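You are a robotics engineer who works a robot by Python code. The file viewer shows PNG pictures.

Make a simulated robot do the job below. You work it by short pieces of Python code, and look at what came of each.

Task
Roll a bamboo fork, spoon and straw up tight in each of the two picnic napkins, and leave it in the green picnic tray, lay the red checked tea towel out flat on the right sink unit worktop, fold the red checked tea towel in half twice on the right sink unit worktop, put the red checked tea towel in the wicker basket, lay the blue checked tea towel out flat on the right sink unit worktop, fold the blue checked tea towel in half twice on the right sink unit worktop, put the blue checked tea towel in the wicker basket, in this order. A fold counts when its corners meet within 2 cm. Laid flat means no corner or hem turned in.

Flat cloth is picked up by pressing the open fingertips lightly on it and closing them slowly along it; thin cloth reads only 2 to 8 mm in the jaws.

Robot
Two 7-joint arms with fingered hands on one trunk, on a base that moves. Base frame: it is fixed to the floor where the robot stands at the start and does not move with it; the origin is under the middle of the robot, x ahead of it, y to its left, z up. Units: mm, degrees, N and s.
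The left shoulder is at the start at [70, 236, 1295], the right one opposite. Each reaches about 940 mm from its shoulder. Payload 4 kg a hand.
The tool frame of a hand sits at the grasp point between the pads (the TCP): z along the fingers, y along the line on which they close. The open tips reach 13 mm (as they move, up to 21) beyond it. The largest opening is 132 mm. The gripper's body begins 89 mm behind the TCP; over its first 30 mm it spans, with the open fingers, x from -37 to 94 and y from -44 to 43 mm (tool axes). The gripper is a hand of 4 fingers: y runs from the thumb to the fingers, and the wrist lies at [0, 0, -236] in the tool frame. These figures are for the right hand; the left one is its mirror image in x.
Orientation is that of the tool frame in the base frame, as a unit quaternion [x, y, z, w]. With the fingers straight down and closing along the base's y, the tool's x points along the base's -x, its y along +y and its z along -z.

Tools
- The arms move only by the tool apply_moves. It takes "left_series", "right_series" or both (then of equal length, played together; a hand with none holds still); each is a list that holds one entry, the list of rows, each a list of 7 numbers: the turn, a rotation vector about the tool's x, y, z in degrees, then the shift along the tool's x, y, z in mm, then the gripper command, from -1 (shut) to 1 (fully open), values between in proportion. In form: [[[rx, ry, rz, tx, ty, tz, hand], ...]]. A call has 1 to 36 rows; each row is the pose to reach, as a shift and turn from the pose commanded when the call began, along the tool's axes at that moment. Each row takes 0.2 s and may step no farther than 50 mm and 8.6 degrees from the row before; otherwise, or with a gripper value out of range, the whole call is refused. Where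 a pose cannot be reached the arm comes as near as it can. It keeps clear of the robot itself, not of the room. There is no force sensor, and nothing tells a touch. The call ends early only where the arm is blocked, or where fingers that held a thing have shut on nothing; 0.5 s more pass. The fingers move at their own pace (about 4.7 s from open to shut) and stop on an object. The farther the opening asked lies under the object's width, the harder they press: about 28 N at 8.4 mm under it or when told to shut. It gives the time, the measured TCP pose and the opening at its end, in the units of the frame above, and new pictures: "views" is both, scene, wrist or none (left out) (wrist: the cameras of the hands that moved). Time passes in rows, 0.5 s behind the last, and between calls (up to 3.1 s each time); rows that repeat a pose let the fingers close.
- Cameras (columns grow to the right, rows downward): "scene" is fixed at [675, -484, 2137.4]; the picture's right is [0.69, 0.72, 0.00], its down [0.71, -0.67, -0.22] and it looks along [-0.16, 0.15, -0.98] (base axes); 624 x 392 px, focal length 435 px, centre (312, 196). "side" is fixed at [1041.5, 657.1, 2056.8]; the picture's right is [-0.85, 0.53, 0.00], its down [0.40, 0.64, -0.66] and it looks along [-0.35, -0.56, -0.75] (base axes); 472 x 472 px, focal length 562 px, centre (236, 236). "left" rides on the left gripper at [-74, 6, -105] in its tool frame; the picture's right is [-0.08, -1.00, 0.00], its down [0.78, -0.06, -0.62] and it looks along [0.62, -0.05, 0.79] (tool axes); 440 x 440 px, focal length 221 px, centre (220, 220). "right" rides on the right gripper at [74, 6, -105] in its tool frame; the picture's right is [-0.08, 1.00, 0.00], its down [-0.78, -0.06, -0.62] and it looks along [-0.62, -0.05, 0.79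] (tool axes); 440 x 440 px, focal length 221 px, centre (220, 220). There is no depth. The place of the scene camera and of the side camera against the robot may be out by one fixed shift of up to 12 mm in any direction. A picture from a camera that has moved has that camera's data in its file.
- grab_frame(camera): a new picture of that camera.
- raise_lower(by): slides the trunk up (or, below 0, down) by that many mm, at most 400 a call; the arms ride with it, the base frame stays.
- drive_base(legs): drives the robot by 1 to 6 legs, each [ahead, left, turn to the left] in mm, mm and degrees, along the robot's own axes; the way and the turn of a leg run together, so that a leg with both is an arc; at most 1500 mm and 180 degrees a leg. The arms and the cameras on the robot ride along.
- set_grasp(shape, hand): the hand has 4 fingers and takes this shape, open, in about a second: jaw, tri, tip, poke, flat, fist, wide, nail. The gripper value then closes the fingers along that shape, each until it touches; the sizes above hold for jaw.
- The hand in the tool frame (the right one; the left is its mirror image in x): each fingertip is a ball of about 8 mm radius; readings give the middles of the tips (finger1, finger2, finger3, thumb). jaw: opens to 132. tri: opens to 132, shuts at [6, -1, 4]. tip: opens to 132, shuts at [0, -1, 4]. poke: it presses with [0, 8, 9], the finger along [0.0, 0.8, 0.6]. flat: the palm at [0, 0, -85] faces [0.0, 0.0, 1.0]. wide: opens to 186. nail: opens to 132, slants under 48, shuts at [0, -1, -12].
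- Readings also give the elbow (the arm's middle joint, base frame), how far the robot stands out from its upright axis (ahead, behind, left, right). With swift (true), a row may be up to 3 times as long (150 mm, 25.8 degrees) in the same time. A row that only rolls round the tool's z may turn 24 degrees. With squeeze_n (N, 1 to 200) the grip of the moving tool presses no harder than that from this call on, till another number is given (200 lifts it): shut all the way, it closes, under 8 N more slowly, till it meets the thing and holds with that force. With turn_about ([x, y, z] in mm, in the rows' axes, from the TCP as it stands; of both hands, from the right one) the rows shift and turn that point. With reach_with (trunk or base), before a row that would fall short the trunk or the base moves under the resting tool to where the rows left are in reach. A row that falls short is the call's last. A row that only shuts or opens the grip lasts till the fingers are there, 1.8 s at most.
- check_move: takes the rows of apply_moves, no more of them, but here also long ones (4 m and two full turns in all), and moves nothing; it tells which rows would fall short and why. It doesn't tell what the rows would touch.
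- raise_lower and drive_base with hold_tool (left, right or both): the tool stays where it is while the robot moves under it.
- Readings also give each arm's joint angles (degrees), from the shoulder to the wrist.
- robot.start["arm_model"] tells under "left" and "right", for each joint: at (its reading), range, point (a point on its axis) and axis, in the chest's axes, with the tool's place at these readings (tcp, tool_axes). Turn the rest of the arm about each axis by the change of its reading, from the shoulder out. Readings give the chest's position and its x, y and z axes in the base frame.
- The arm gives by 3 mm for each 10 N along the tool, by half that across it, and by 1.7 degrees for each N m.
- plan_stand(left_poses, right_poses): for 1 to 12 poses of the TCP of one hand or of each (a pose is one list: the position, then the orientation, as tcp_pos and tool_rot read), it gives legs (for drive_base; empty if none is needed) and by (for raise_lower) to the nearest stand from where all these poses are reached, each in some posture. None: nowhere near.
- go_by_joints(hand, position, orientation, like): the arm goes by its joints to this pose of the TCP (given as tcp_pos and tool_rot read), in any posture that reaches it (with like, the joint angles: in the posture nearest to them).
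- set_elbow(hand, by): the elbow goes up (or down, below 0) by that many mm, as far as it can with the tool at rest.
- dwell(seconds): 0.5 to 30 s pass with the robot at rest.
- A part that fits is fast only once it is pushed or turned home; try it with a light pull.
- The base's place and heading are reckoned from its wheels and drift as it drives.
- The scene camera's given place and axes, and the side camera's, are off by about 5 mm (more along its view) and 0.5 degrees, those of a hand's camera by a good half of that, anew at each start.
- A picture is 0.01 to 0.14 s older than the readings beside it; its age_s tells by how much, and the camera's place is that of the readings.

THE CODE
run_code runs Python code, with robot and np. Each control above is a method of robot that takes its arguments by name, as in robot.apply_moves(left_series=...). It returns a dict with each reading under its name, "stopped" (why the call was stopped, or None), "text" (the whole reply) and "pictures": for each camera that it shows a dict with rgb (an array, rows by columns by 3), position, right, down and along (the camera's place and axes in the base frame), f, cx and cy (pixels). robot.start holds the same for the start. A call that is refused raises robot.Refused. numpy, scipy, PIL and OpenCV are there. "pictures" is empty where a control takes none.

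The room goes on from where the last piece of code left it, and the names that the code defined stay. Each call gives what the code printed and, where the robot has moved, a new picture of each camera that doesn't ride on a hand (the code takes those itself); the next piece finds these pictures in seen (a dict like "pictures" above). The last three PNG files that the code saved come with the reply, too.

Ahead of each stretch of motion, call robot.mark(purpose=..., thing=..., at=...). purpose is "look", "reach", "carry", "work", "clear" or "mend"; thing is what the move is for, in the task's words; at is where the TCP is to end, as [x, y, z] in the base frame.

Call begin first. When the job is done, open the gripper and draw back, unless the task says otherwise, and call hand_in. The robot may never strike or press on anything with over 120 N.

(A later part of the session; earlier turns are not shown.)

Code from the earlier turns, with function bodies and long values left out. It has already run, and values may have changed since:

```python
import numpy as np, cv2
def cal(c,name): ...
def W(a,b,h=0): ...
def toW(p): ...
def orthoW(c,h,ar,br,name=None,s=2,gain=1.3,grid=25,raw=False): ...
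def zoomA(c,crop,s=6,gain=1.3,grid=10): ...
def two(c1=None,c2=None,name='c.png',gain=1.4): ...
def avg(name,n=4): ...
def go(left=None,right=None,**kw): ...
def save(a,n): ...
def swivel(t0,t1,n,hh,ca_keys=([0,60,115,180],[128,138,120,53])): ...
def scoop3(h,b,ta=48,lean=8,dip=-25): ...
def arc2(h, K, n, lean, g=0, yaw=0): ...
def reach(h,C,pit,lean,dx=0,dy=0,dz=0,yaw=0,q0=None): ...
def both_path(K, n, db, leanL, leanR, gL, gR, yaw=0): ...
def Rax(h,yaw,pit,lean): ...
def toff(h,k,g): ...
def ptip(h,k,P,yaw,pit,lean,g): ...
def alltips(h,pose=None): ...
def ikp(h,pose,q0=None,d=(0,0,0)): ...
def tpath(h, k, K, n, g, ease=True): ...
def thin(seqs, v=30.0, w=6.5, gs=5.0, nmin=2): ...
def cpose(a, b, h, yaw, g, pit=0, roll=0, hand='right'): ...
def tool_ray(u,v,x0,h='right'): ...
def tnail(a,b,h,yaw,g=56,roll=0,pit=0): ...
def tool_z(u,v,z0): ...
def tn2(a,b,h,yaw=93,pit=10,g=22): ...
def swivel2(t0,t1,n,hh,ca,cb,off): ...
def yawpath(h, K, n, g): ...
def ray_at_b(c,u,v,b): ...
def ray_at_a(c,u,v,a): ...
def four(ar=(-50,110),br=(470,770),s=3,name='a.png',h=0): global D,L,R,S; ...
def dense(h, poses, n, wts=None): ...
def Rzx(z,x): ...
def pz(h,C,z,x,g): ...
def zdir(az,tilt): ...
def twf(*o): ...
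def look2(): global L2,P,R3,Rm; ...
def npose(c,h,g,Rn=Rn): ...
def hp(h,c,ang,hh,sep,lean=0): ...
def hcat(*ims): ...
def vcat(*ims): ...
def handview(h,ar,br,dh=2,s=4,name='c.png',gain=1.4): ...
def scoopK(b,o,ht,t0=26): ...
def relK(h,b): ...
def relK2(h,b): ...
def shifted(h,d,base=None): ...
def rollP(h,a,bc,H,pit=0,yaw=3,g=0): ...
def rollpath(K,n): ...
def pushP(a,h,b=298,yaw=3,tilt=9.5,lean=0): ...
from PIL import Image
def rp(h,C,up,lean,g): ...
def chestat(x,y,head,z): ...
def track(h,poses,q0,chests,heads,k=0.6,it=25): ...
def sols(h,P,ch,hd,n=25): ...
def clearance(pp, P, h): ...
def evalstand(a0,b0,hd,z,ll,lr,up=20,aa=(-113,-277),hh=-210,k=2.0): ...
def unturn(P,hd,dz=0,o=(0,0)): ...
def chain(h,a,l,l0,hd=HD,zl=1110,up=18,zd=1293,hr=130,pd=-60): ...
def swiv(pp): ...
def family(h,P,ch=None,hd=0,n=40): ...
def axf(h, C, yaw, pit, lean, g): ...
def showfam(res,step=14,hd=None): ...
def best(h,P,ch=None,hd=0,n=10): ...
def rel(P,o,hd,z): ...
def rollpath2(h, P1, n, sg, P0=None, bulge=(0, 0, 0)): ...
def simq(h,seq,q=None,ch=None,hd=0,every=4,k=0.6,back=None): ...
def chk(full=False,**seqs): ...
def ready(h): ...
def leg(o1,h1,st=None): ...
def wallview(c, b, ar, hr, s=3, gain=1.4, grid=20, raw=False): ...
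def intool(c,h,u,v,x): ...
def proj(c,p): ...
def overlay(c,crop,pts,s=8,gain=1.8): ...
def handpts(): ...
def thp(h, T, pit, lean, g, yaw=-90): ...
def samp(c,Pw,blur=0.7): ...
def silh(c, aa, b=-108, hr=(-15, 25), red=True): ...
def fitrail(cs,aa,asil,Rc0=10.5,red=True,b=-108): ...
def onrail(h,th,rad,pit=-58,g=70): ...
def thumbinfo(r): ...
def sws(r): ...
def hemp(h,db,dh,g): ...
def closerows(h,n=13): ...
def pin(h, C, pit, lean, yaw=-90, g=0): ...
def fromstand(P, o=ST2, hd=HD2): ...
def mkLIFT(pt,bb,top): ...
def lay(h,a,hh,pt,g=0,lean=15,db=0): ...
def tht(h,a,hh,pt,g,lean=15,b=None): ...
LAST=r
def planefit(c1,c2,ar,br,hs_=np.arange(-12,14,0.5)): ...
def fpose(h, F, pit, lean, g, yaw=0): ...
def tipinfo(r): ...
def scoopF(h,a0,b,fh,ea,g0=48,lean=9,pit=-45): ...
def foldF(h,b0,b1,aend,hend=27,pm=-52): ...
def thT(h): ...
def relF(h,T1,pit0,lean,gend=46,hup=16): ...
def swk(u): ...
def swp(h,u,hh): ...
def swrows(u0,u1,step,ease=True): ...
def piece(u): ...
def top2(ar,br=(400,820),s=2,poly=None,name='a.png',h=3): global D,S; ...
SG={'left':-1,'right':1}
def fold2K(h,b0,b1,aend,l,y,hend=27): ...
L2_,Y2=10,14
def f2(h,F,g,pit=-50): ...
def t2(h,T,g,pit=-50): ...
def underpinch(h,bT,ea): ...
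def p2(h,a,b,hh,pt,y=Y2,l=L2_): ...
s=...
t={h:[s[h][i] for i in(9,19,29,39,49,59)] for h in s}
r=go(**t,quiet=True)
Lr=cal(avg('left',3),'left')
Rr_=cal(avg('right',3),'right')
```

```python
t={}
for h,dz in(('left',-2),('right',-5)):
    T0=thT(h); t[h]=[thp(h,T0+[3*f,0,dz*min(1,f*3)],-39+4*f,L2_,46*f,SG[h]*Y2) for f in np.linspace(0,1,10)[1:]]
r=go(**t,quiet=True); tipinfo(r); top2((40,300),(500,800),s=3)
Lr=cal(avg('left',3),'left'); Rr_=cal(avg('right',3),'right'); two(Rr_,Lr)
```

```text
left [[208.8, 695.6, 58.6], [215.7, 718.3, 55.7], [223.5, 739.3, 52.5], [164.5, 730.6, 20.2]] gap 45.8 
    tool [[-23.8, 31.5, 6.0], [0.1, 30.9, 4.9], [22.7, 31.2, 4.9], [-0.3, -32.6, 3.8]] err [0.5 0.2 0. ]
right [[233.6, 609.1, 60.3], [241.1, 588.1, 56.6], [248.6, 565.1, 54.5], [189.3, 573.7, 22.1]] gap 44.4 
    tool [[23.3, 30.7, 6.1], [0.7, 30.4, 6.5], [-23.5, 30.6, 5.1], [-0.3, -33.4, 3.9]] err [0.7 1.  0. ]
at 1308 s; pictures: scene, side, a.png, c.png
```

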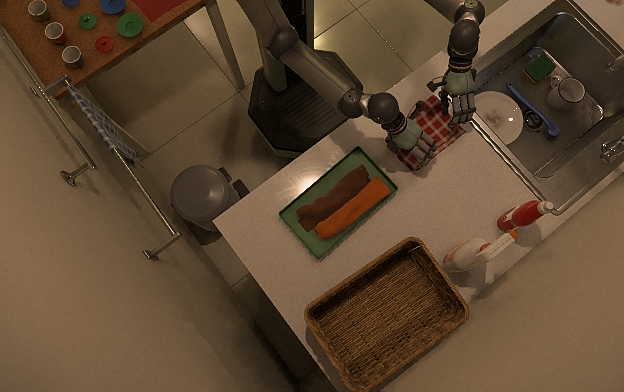

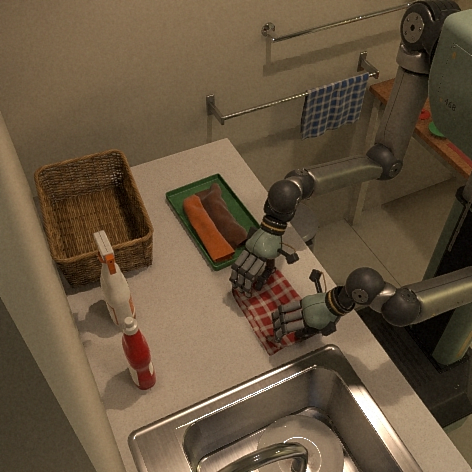

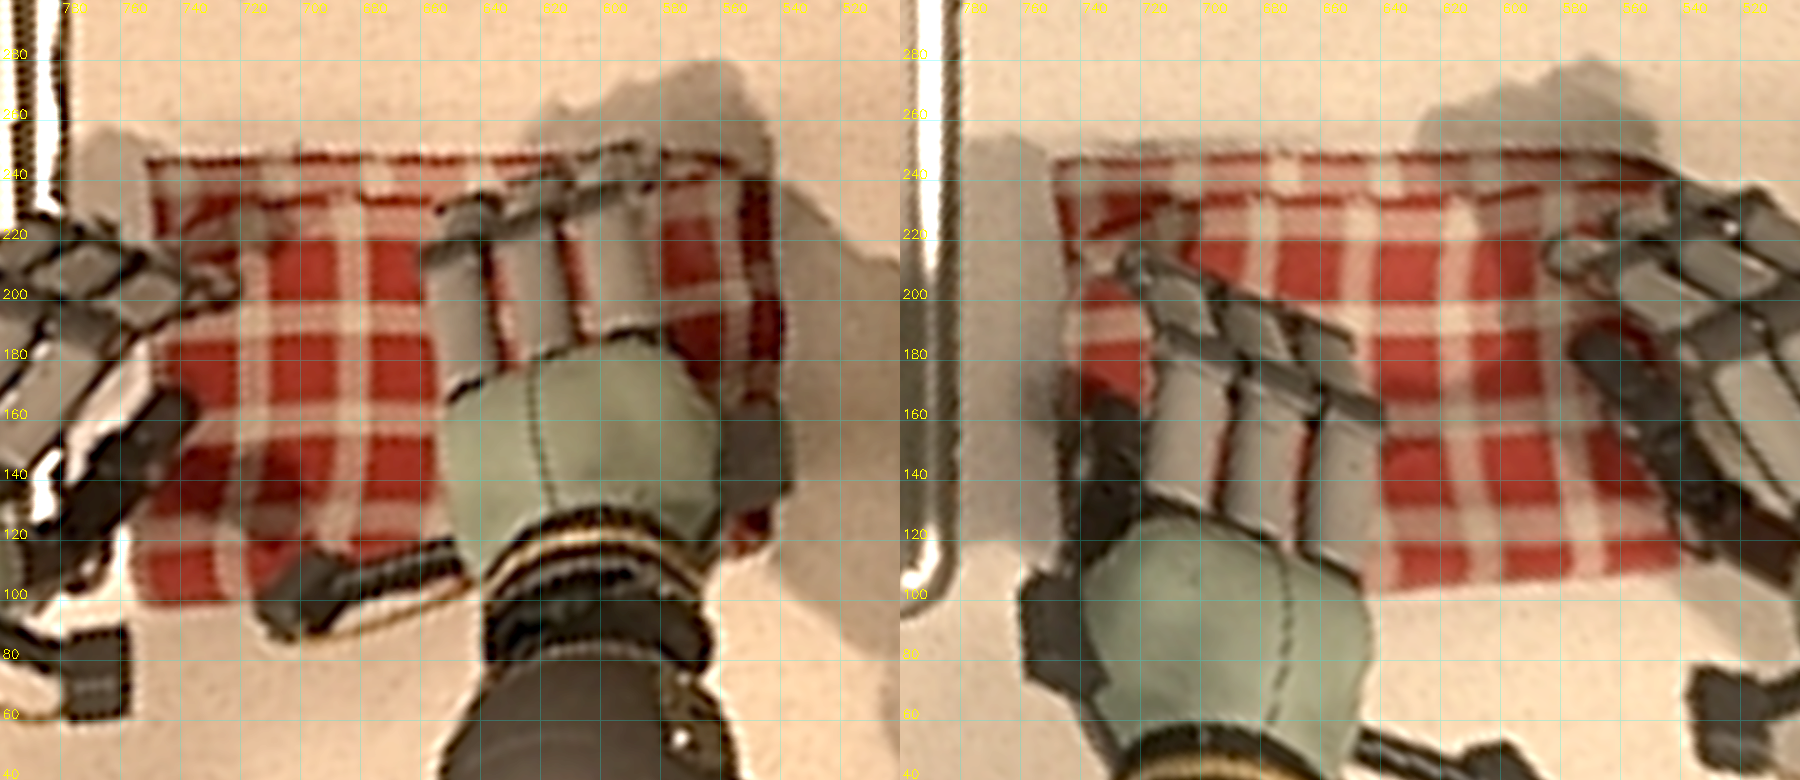

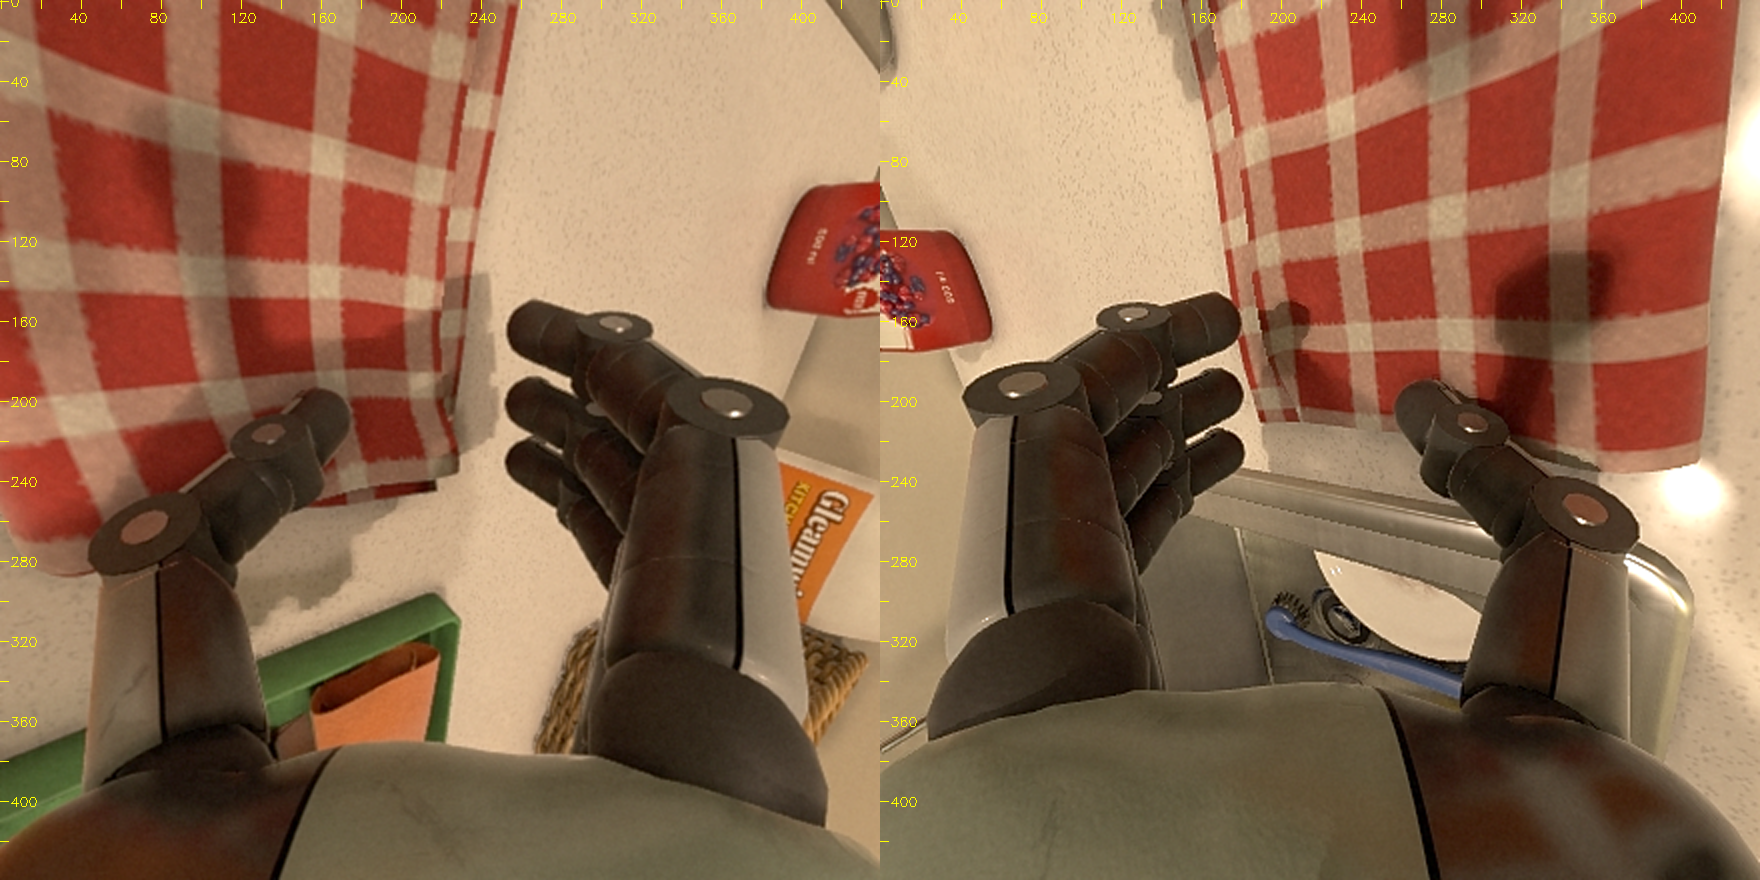

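```python
La,Ra=Lr,Rr_
robot.mark(purpose='clear',thing='red checked tea towel',at=[float(x) for x in W(170,650,70).round()])
s={'left':dense('left',[shifted('left',(-8,6,16)),shifted('left',(-26,20,30))],40),'right':dense('right',[shifted('right',(-8,-4,16)),shifted('right',(-26,-14,30))],40)}
r=go(**thin(s,v=14),quiet=True); top2((60,290),(510,790),s=3,h=5)
Lr=cal(avg('left',4),'left'); Rr_=cal(avg('right',4),'right')
Image.fromarray(vcat(hcat(orthoW(La,9,(160,280),(660,790),s=7,grid=10),orthoW(Lr,9,(160,280),(660,790),s=7,grid=10)))).save('b.png'); two(Rr_,Lr)
```

```text
at 1312 s; pictures: scene, side, a.png, b.png, c.png
```

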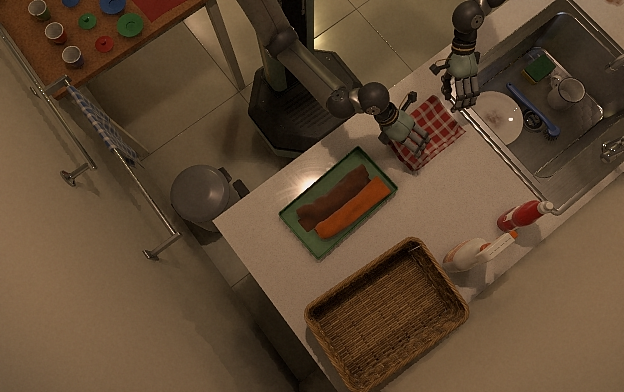

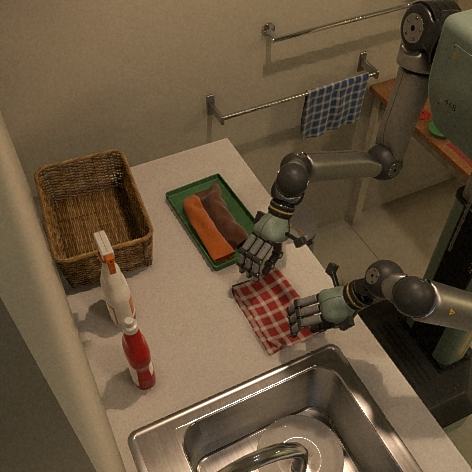

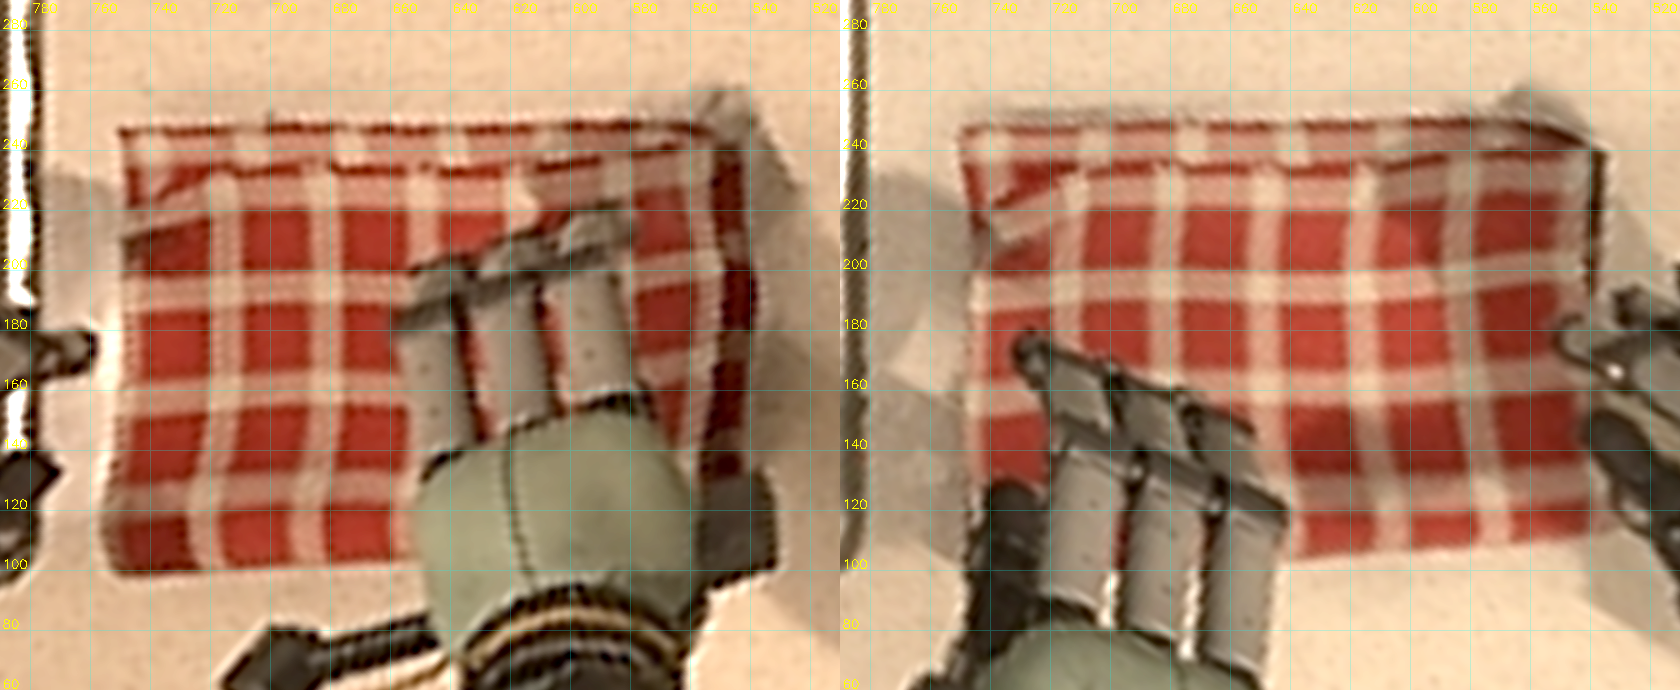

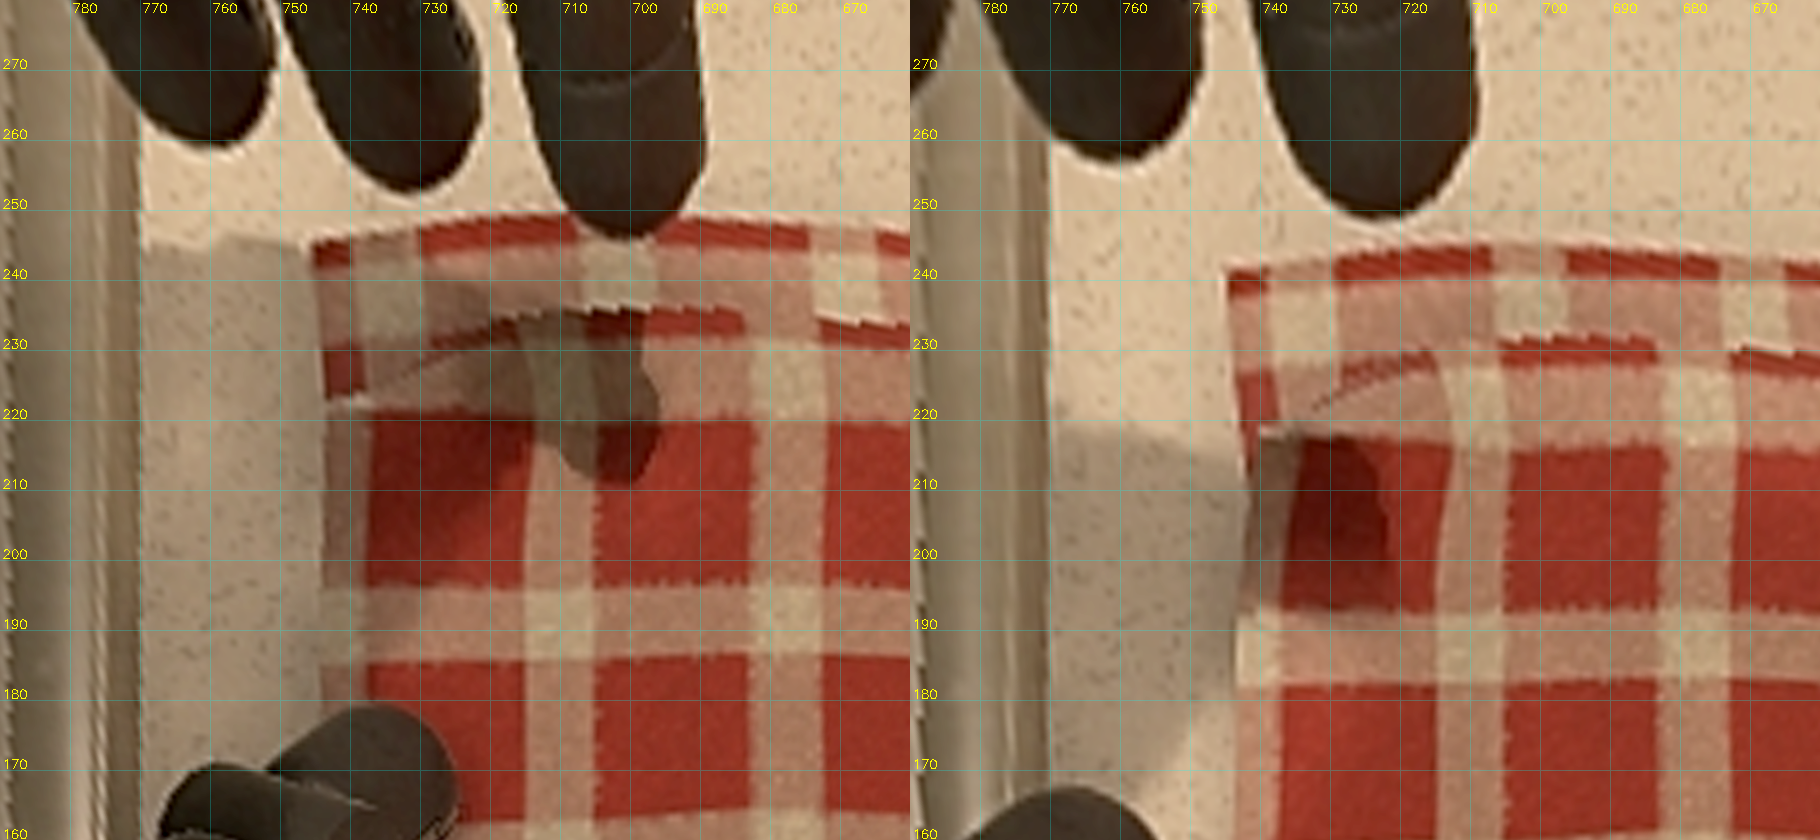

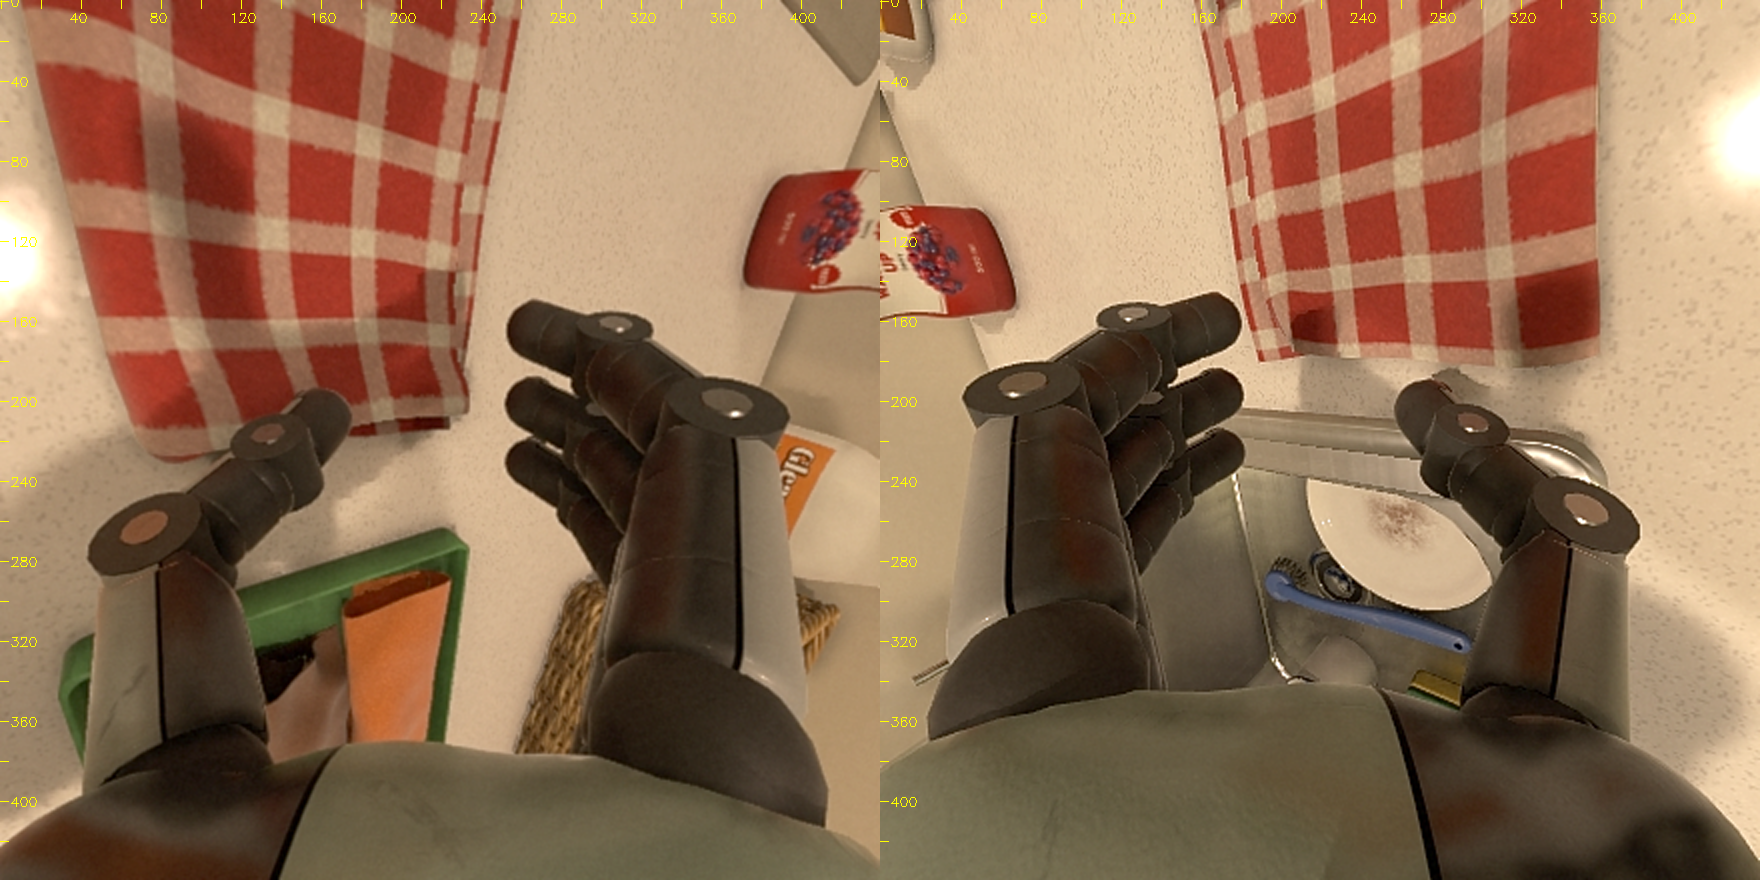

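```python
def tri_ortho(obs):
    o=[]
    for c,a,b,hh in obs: u,v=proj(c,W(a,b,hh))[0]; o.append((c,u,v))
    return twf(*o)
for nm,p,q in(('C corner',(245.5,745.5),(241,744.5)),('C stripe',(249.5,707.5),(245,707)),('D edge b700',(235.5,698),(231.5,697)),('crest hem',(222,743),(218.3,740)),('red corner D',(221.5,737),(218,734.5)),('D stripe',(196.5,738),(193,737)),('D stripe2',(186,738),(182.3,737.3)),('D 196/715',(196,715),(192.3,714.5)),('D 220/683',(220,683),(216,682.5))):
    print(nm,tri_ortho([(La,*p,9),(Lr,*q,9)]))
print(toW(La['position']).round(),toW(Lr['position']).round())
S=cal(avg('scene',12),'scene'); D=cal(avg('side',12),'side')
Image.fromarray(hcat(zoomA(S,(445,105,480,145),22,1.7,5),zoomA(D,(255,325,300,365),22,1.5,5))).save('a.png')
Image.fromarray(hcat(zoomA(La,(170,150,260,240),10,1.6),zoomA(Lr,(170,120,260,210),10,1.6))).save('b.png')
```

```text
C corner (array([238.8, 743.5,  13.6]), [1.6, 1.6])
C stripe (array([239.5, 706.8,  16.8]), [1.5, 1.5])
D edge b700 (array([223.8, 697.5,  19.8]), [1.4, 1.4])
crest hem (array([210.1, 737.9,  21.4]), [1.4, 1.4])
red corner D (array([210.9, 732.9,  20. ]), [1.3, 1.3])
D stripe (array([193.8, 737. ,  10.4]), [1.5, 1.5])
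D stripe2 (array([184.9, 737.9,   7.7]), [1.6, 1.6])
D 196/715 (array([194.4, 714.8,   8.6]), [1.6, 1.6])
D 220/683 (array([211.5, 683.5,  17.3]), [1.5, 1.5])
[112. 689. 145.] [ 85. 710. 176.]
at 1312 s; pictures: a.png, b.png
```

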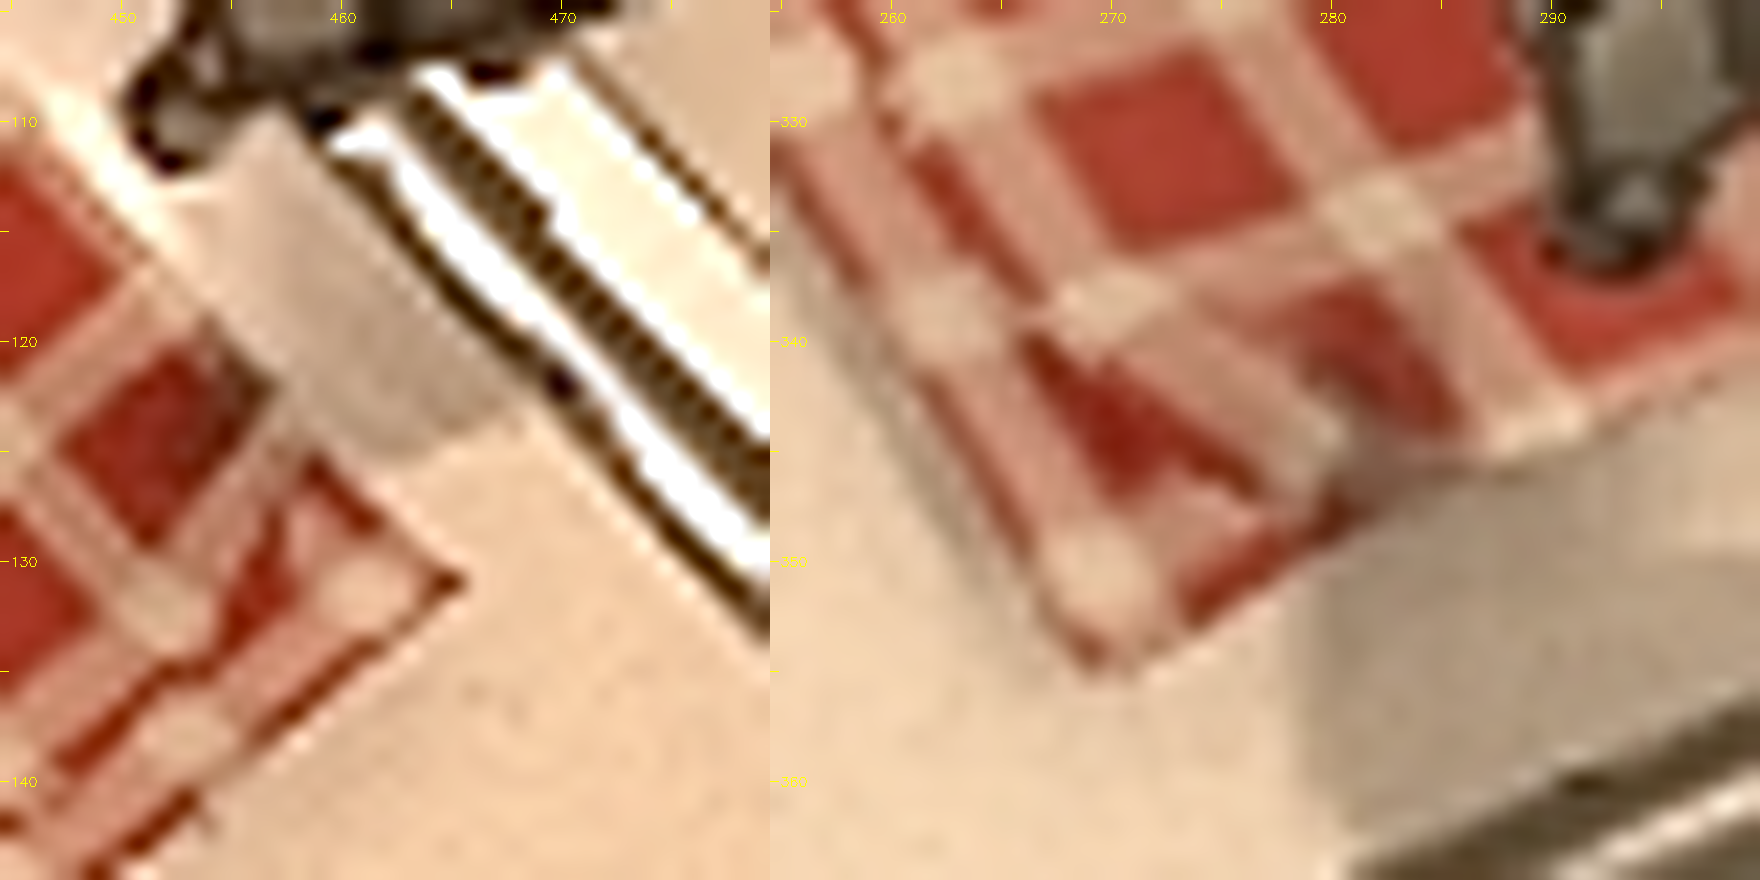

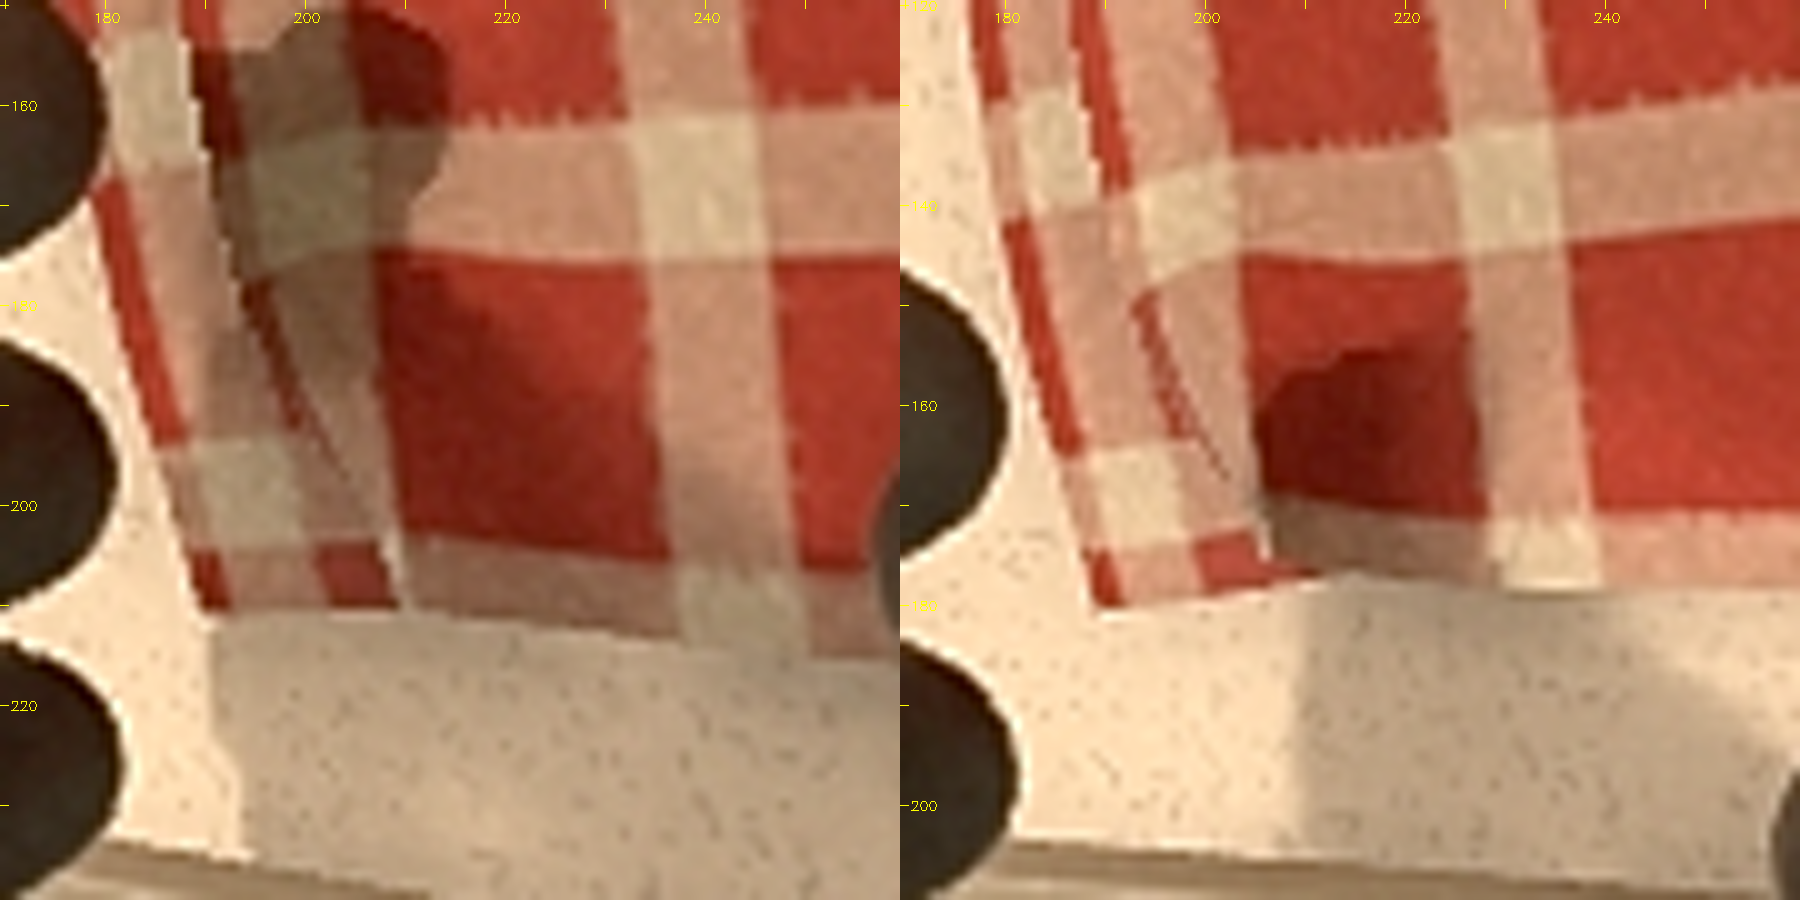

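```python
robot.mark(purpose='mend',thing='red checked tea towel',at=[float(x) for x in W(255,728,35).round()])
def tl_(a,b,hh,pt=-27,g=58,l=6,y=-6): return thp('left',(a,b,hh),pt,l,g,y)
s={'left':dense('left',[tl_(205,738,50,-31,52),tl_(240,730,30),tl_(240.5,730,16)],80,wts=[2,1.5,1])}
t=thin(s,v=16,w=4); t['left']+=[tl_(240.5,730,12),tl_(240.5,730,10)]+[tl_(a,730,10) for a in(238.5,236,233.5,231,229.5)]
r=go(**t,quiet=True); tipinfo(r); top2((60,290),(510,790),s=3,h=5)
Lr=cal(avg('left',4),'left')
Image.fromarray(hcat(orthoW(Lr,8,(130,270),(660,790),s=6,grid=10),zoomA(Lr,(190,80,400,290),4,1.5))).save('b.png')
```

```text
left [[293.4, 700.4, 47.2], [296.9, 722.7, 44.2], [299.4, 745.4, 42.7], [231.0, 729.7, 12.0]] gap 57.2 
    tool [[-22.8, 36.9, 4.6], [0.0, 36.6, 5.4], [22.8, 36.1, 4.3], [0.0, -37.1, 4.1]] err [-0.2 -0.1  1.1]
right [[207.2, 594.8, 90.3], [214.7, 573.7, 86.6], [222.2, 550.8, 84.5], [162.9, 559.4, 52.1]] gap 44.4 
    tool [[23.3, 30.7, 6.1], [0.7, 30.4, 6.5], [-23.5, 30.6, 5.1], [-0.3, -33.4, 3.9]] err [0.3 0.7 0. ]
at 1315 s; pictures: scene, side, a.png, b.png
```

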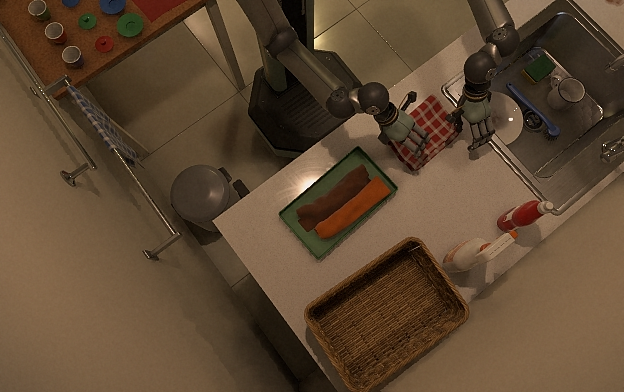

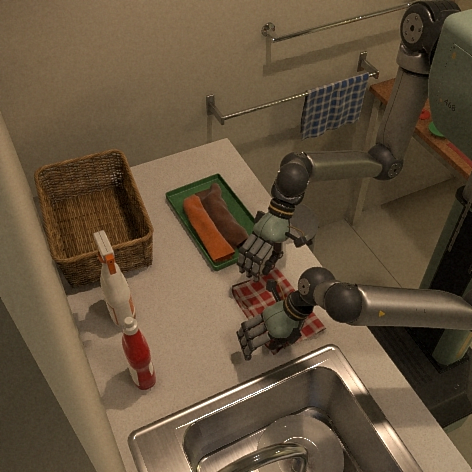

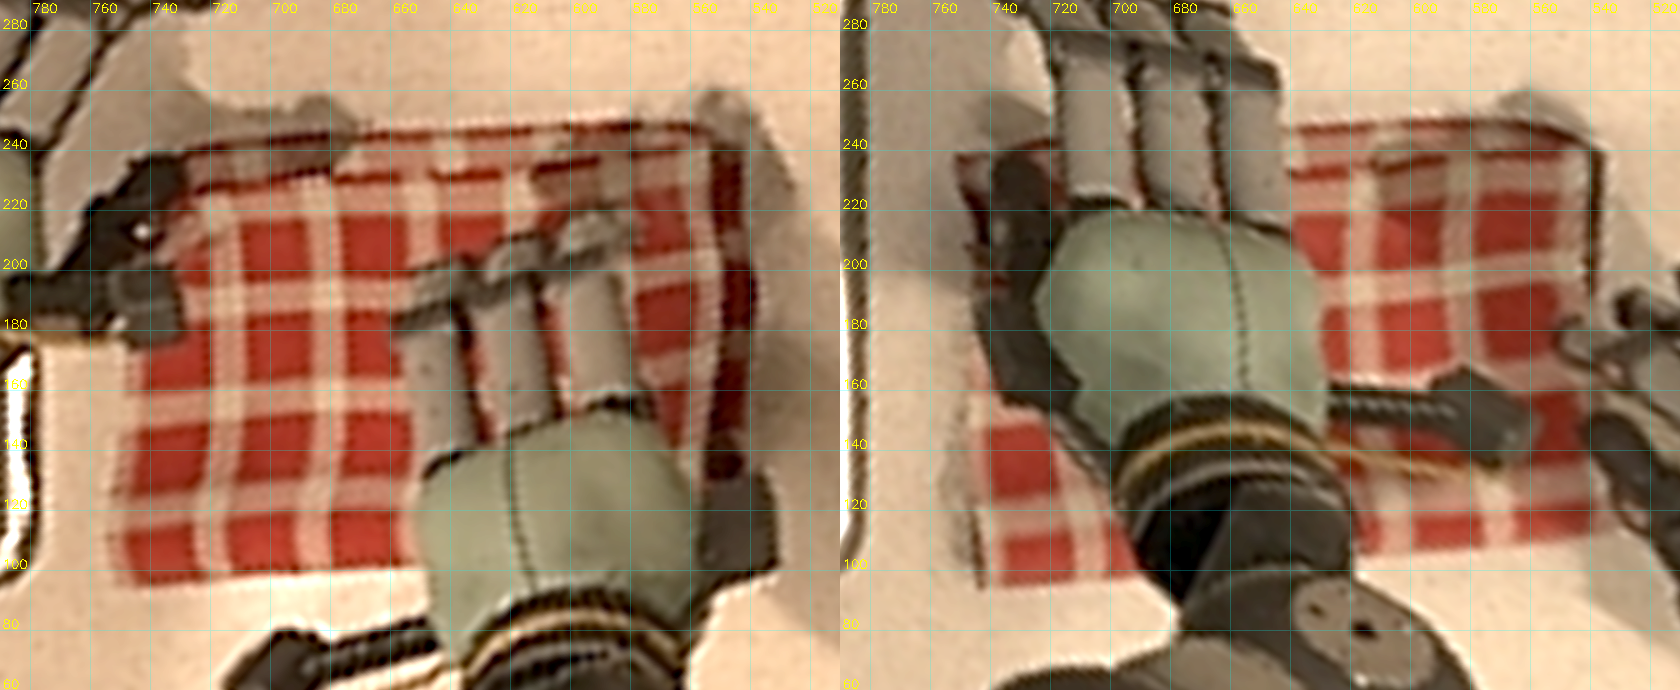

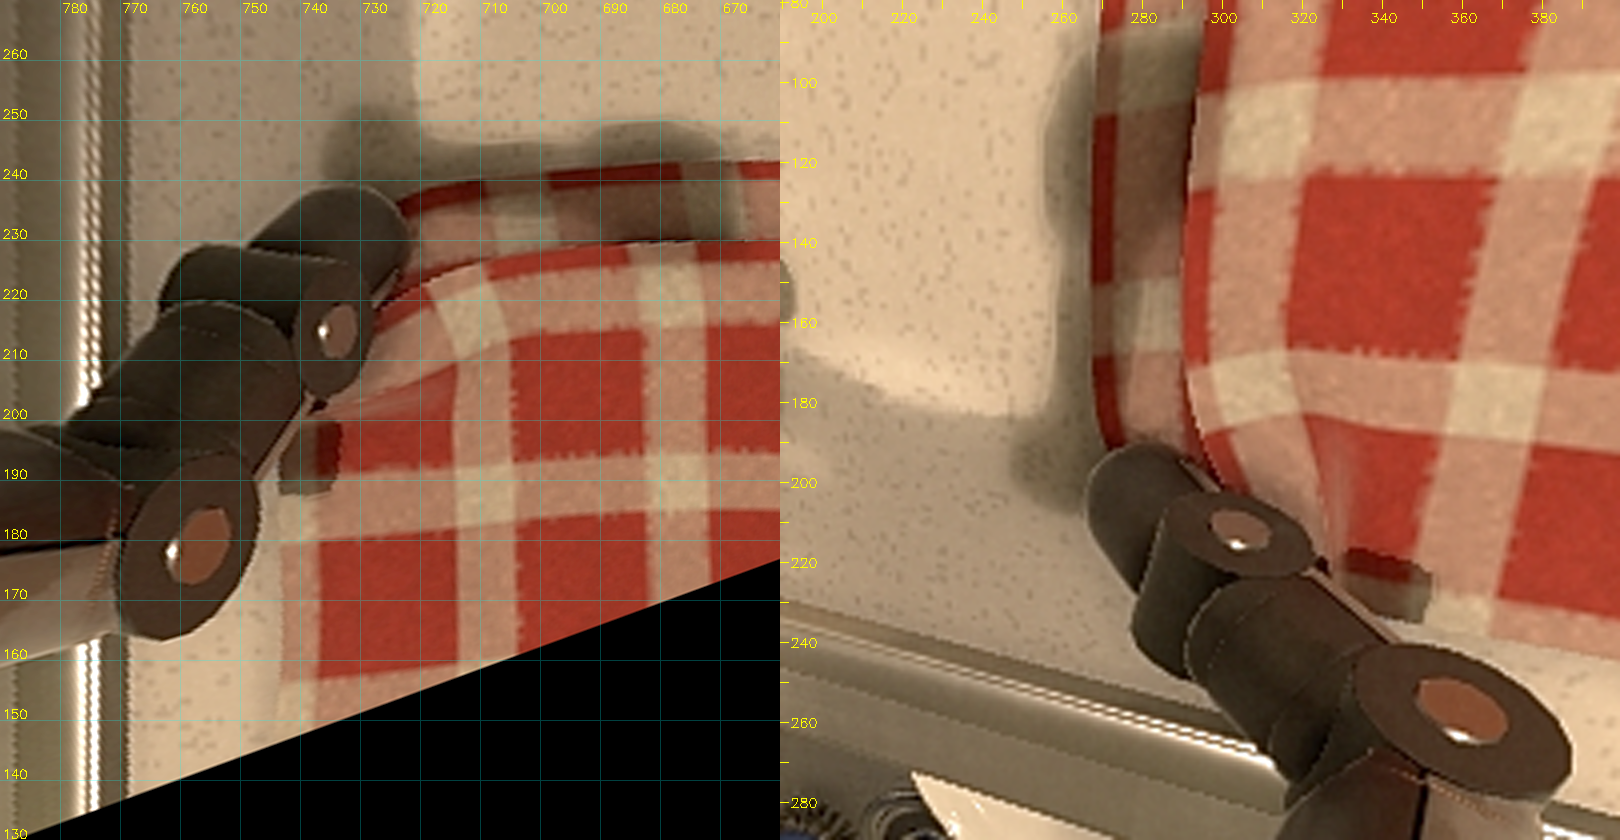

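```python
c1,c2=two()
top2((60,320),(500,800),s=3,h=8)
tipinfo(LAST)
```

```text
left [[293.4, 700.4, 47.2], [296.9, 722.7, 44.2], [299.4, 745.4, 42.7], [231.0, 729.7, 12.0]] gap 57.2 
    tool [[-22.8, 36.9, 4.6], [0.0, 36.6, 5.4], [22.8, 36.1, 4.3], [0.0, -37.1, 4.1]] err [-0.2 -0.1  1.1]
right [[207.2, 594.8, 90.3], [214.7, 573.7, 86.6], [222.2, 550.8, 84.5], [162.9, 559.4, 52.1]] gap 44.4 
    tool [[23.3, 30.7, 6.1], [0.7, 30.4, 6.5], [-23.5, 30.6, 5.1], [-0.3, -33.4, 3.9]] err [0.3 0.7 0. ]
at 1315 s; pictures: c.png, a.png
```

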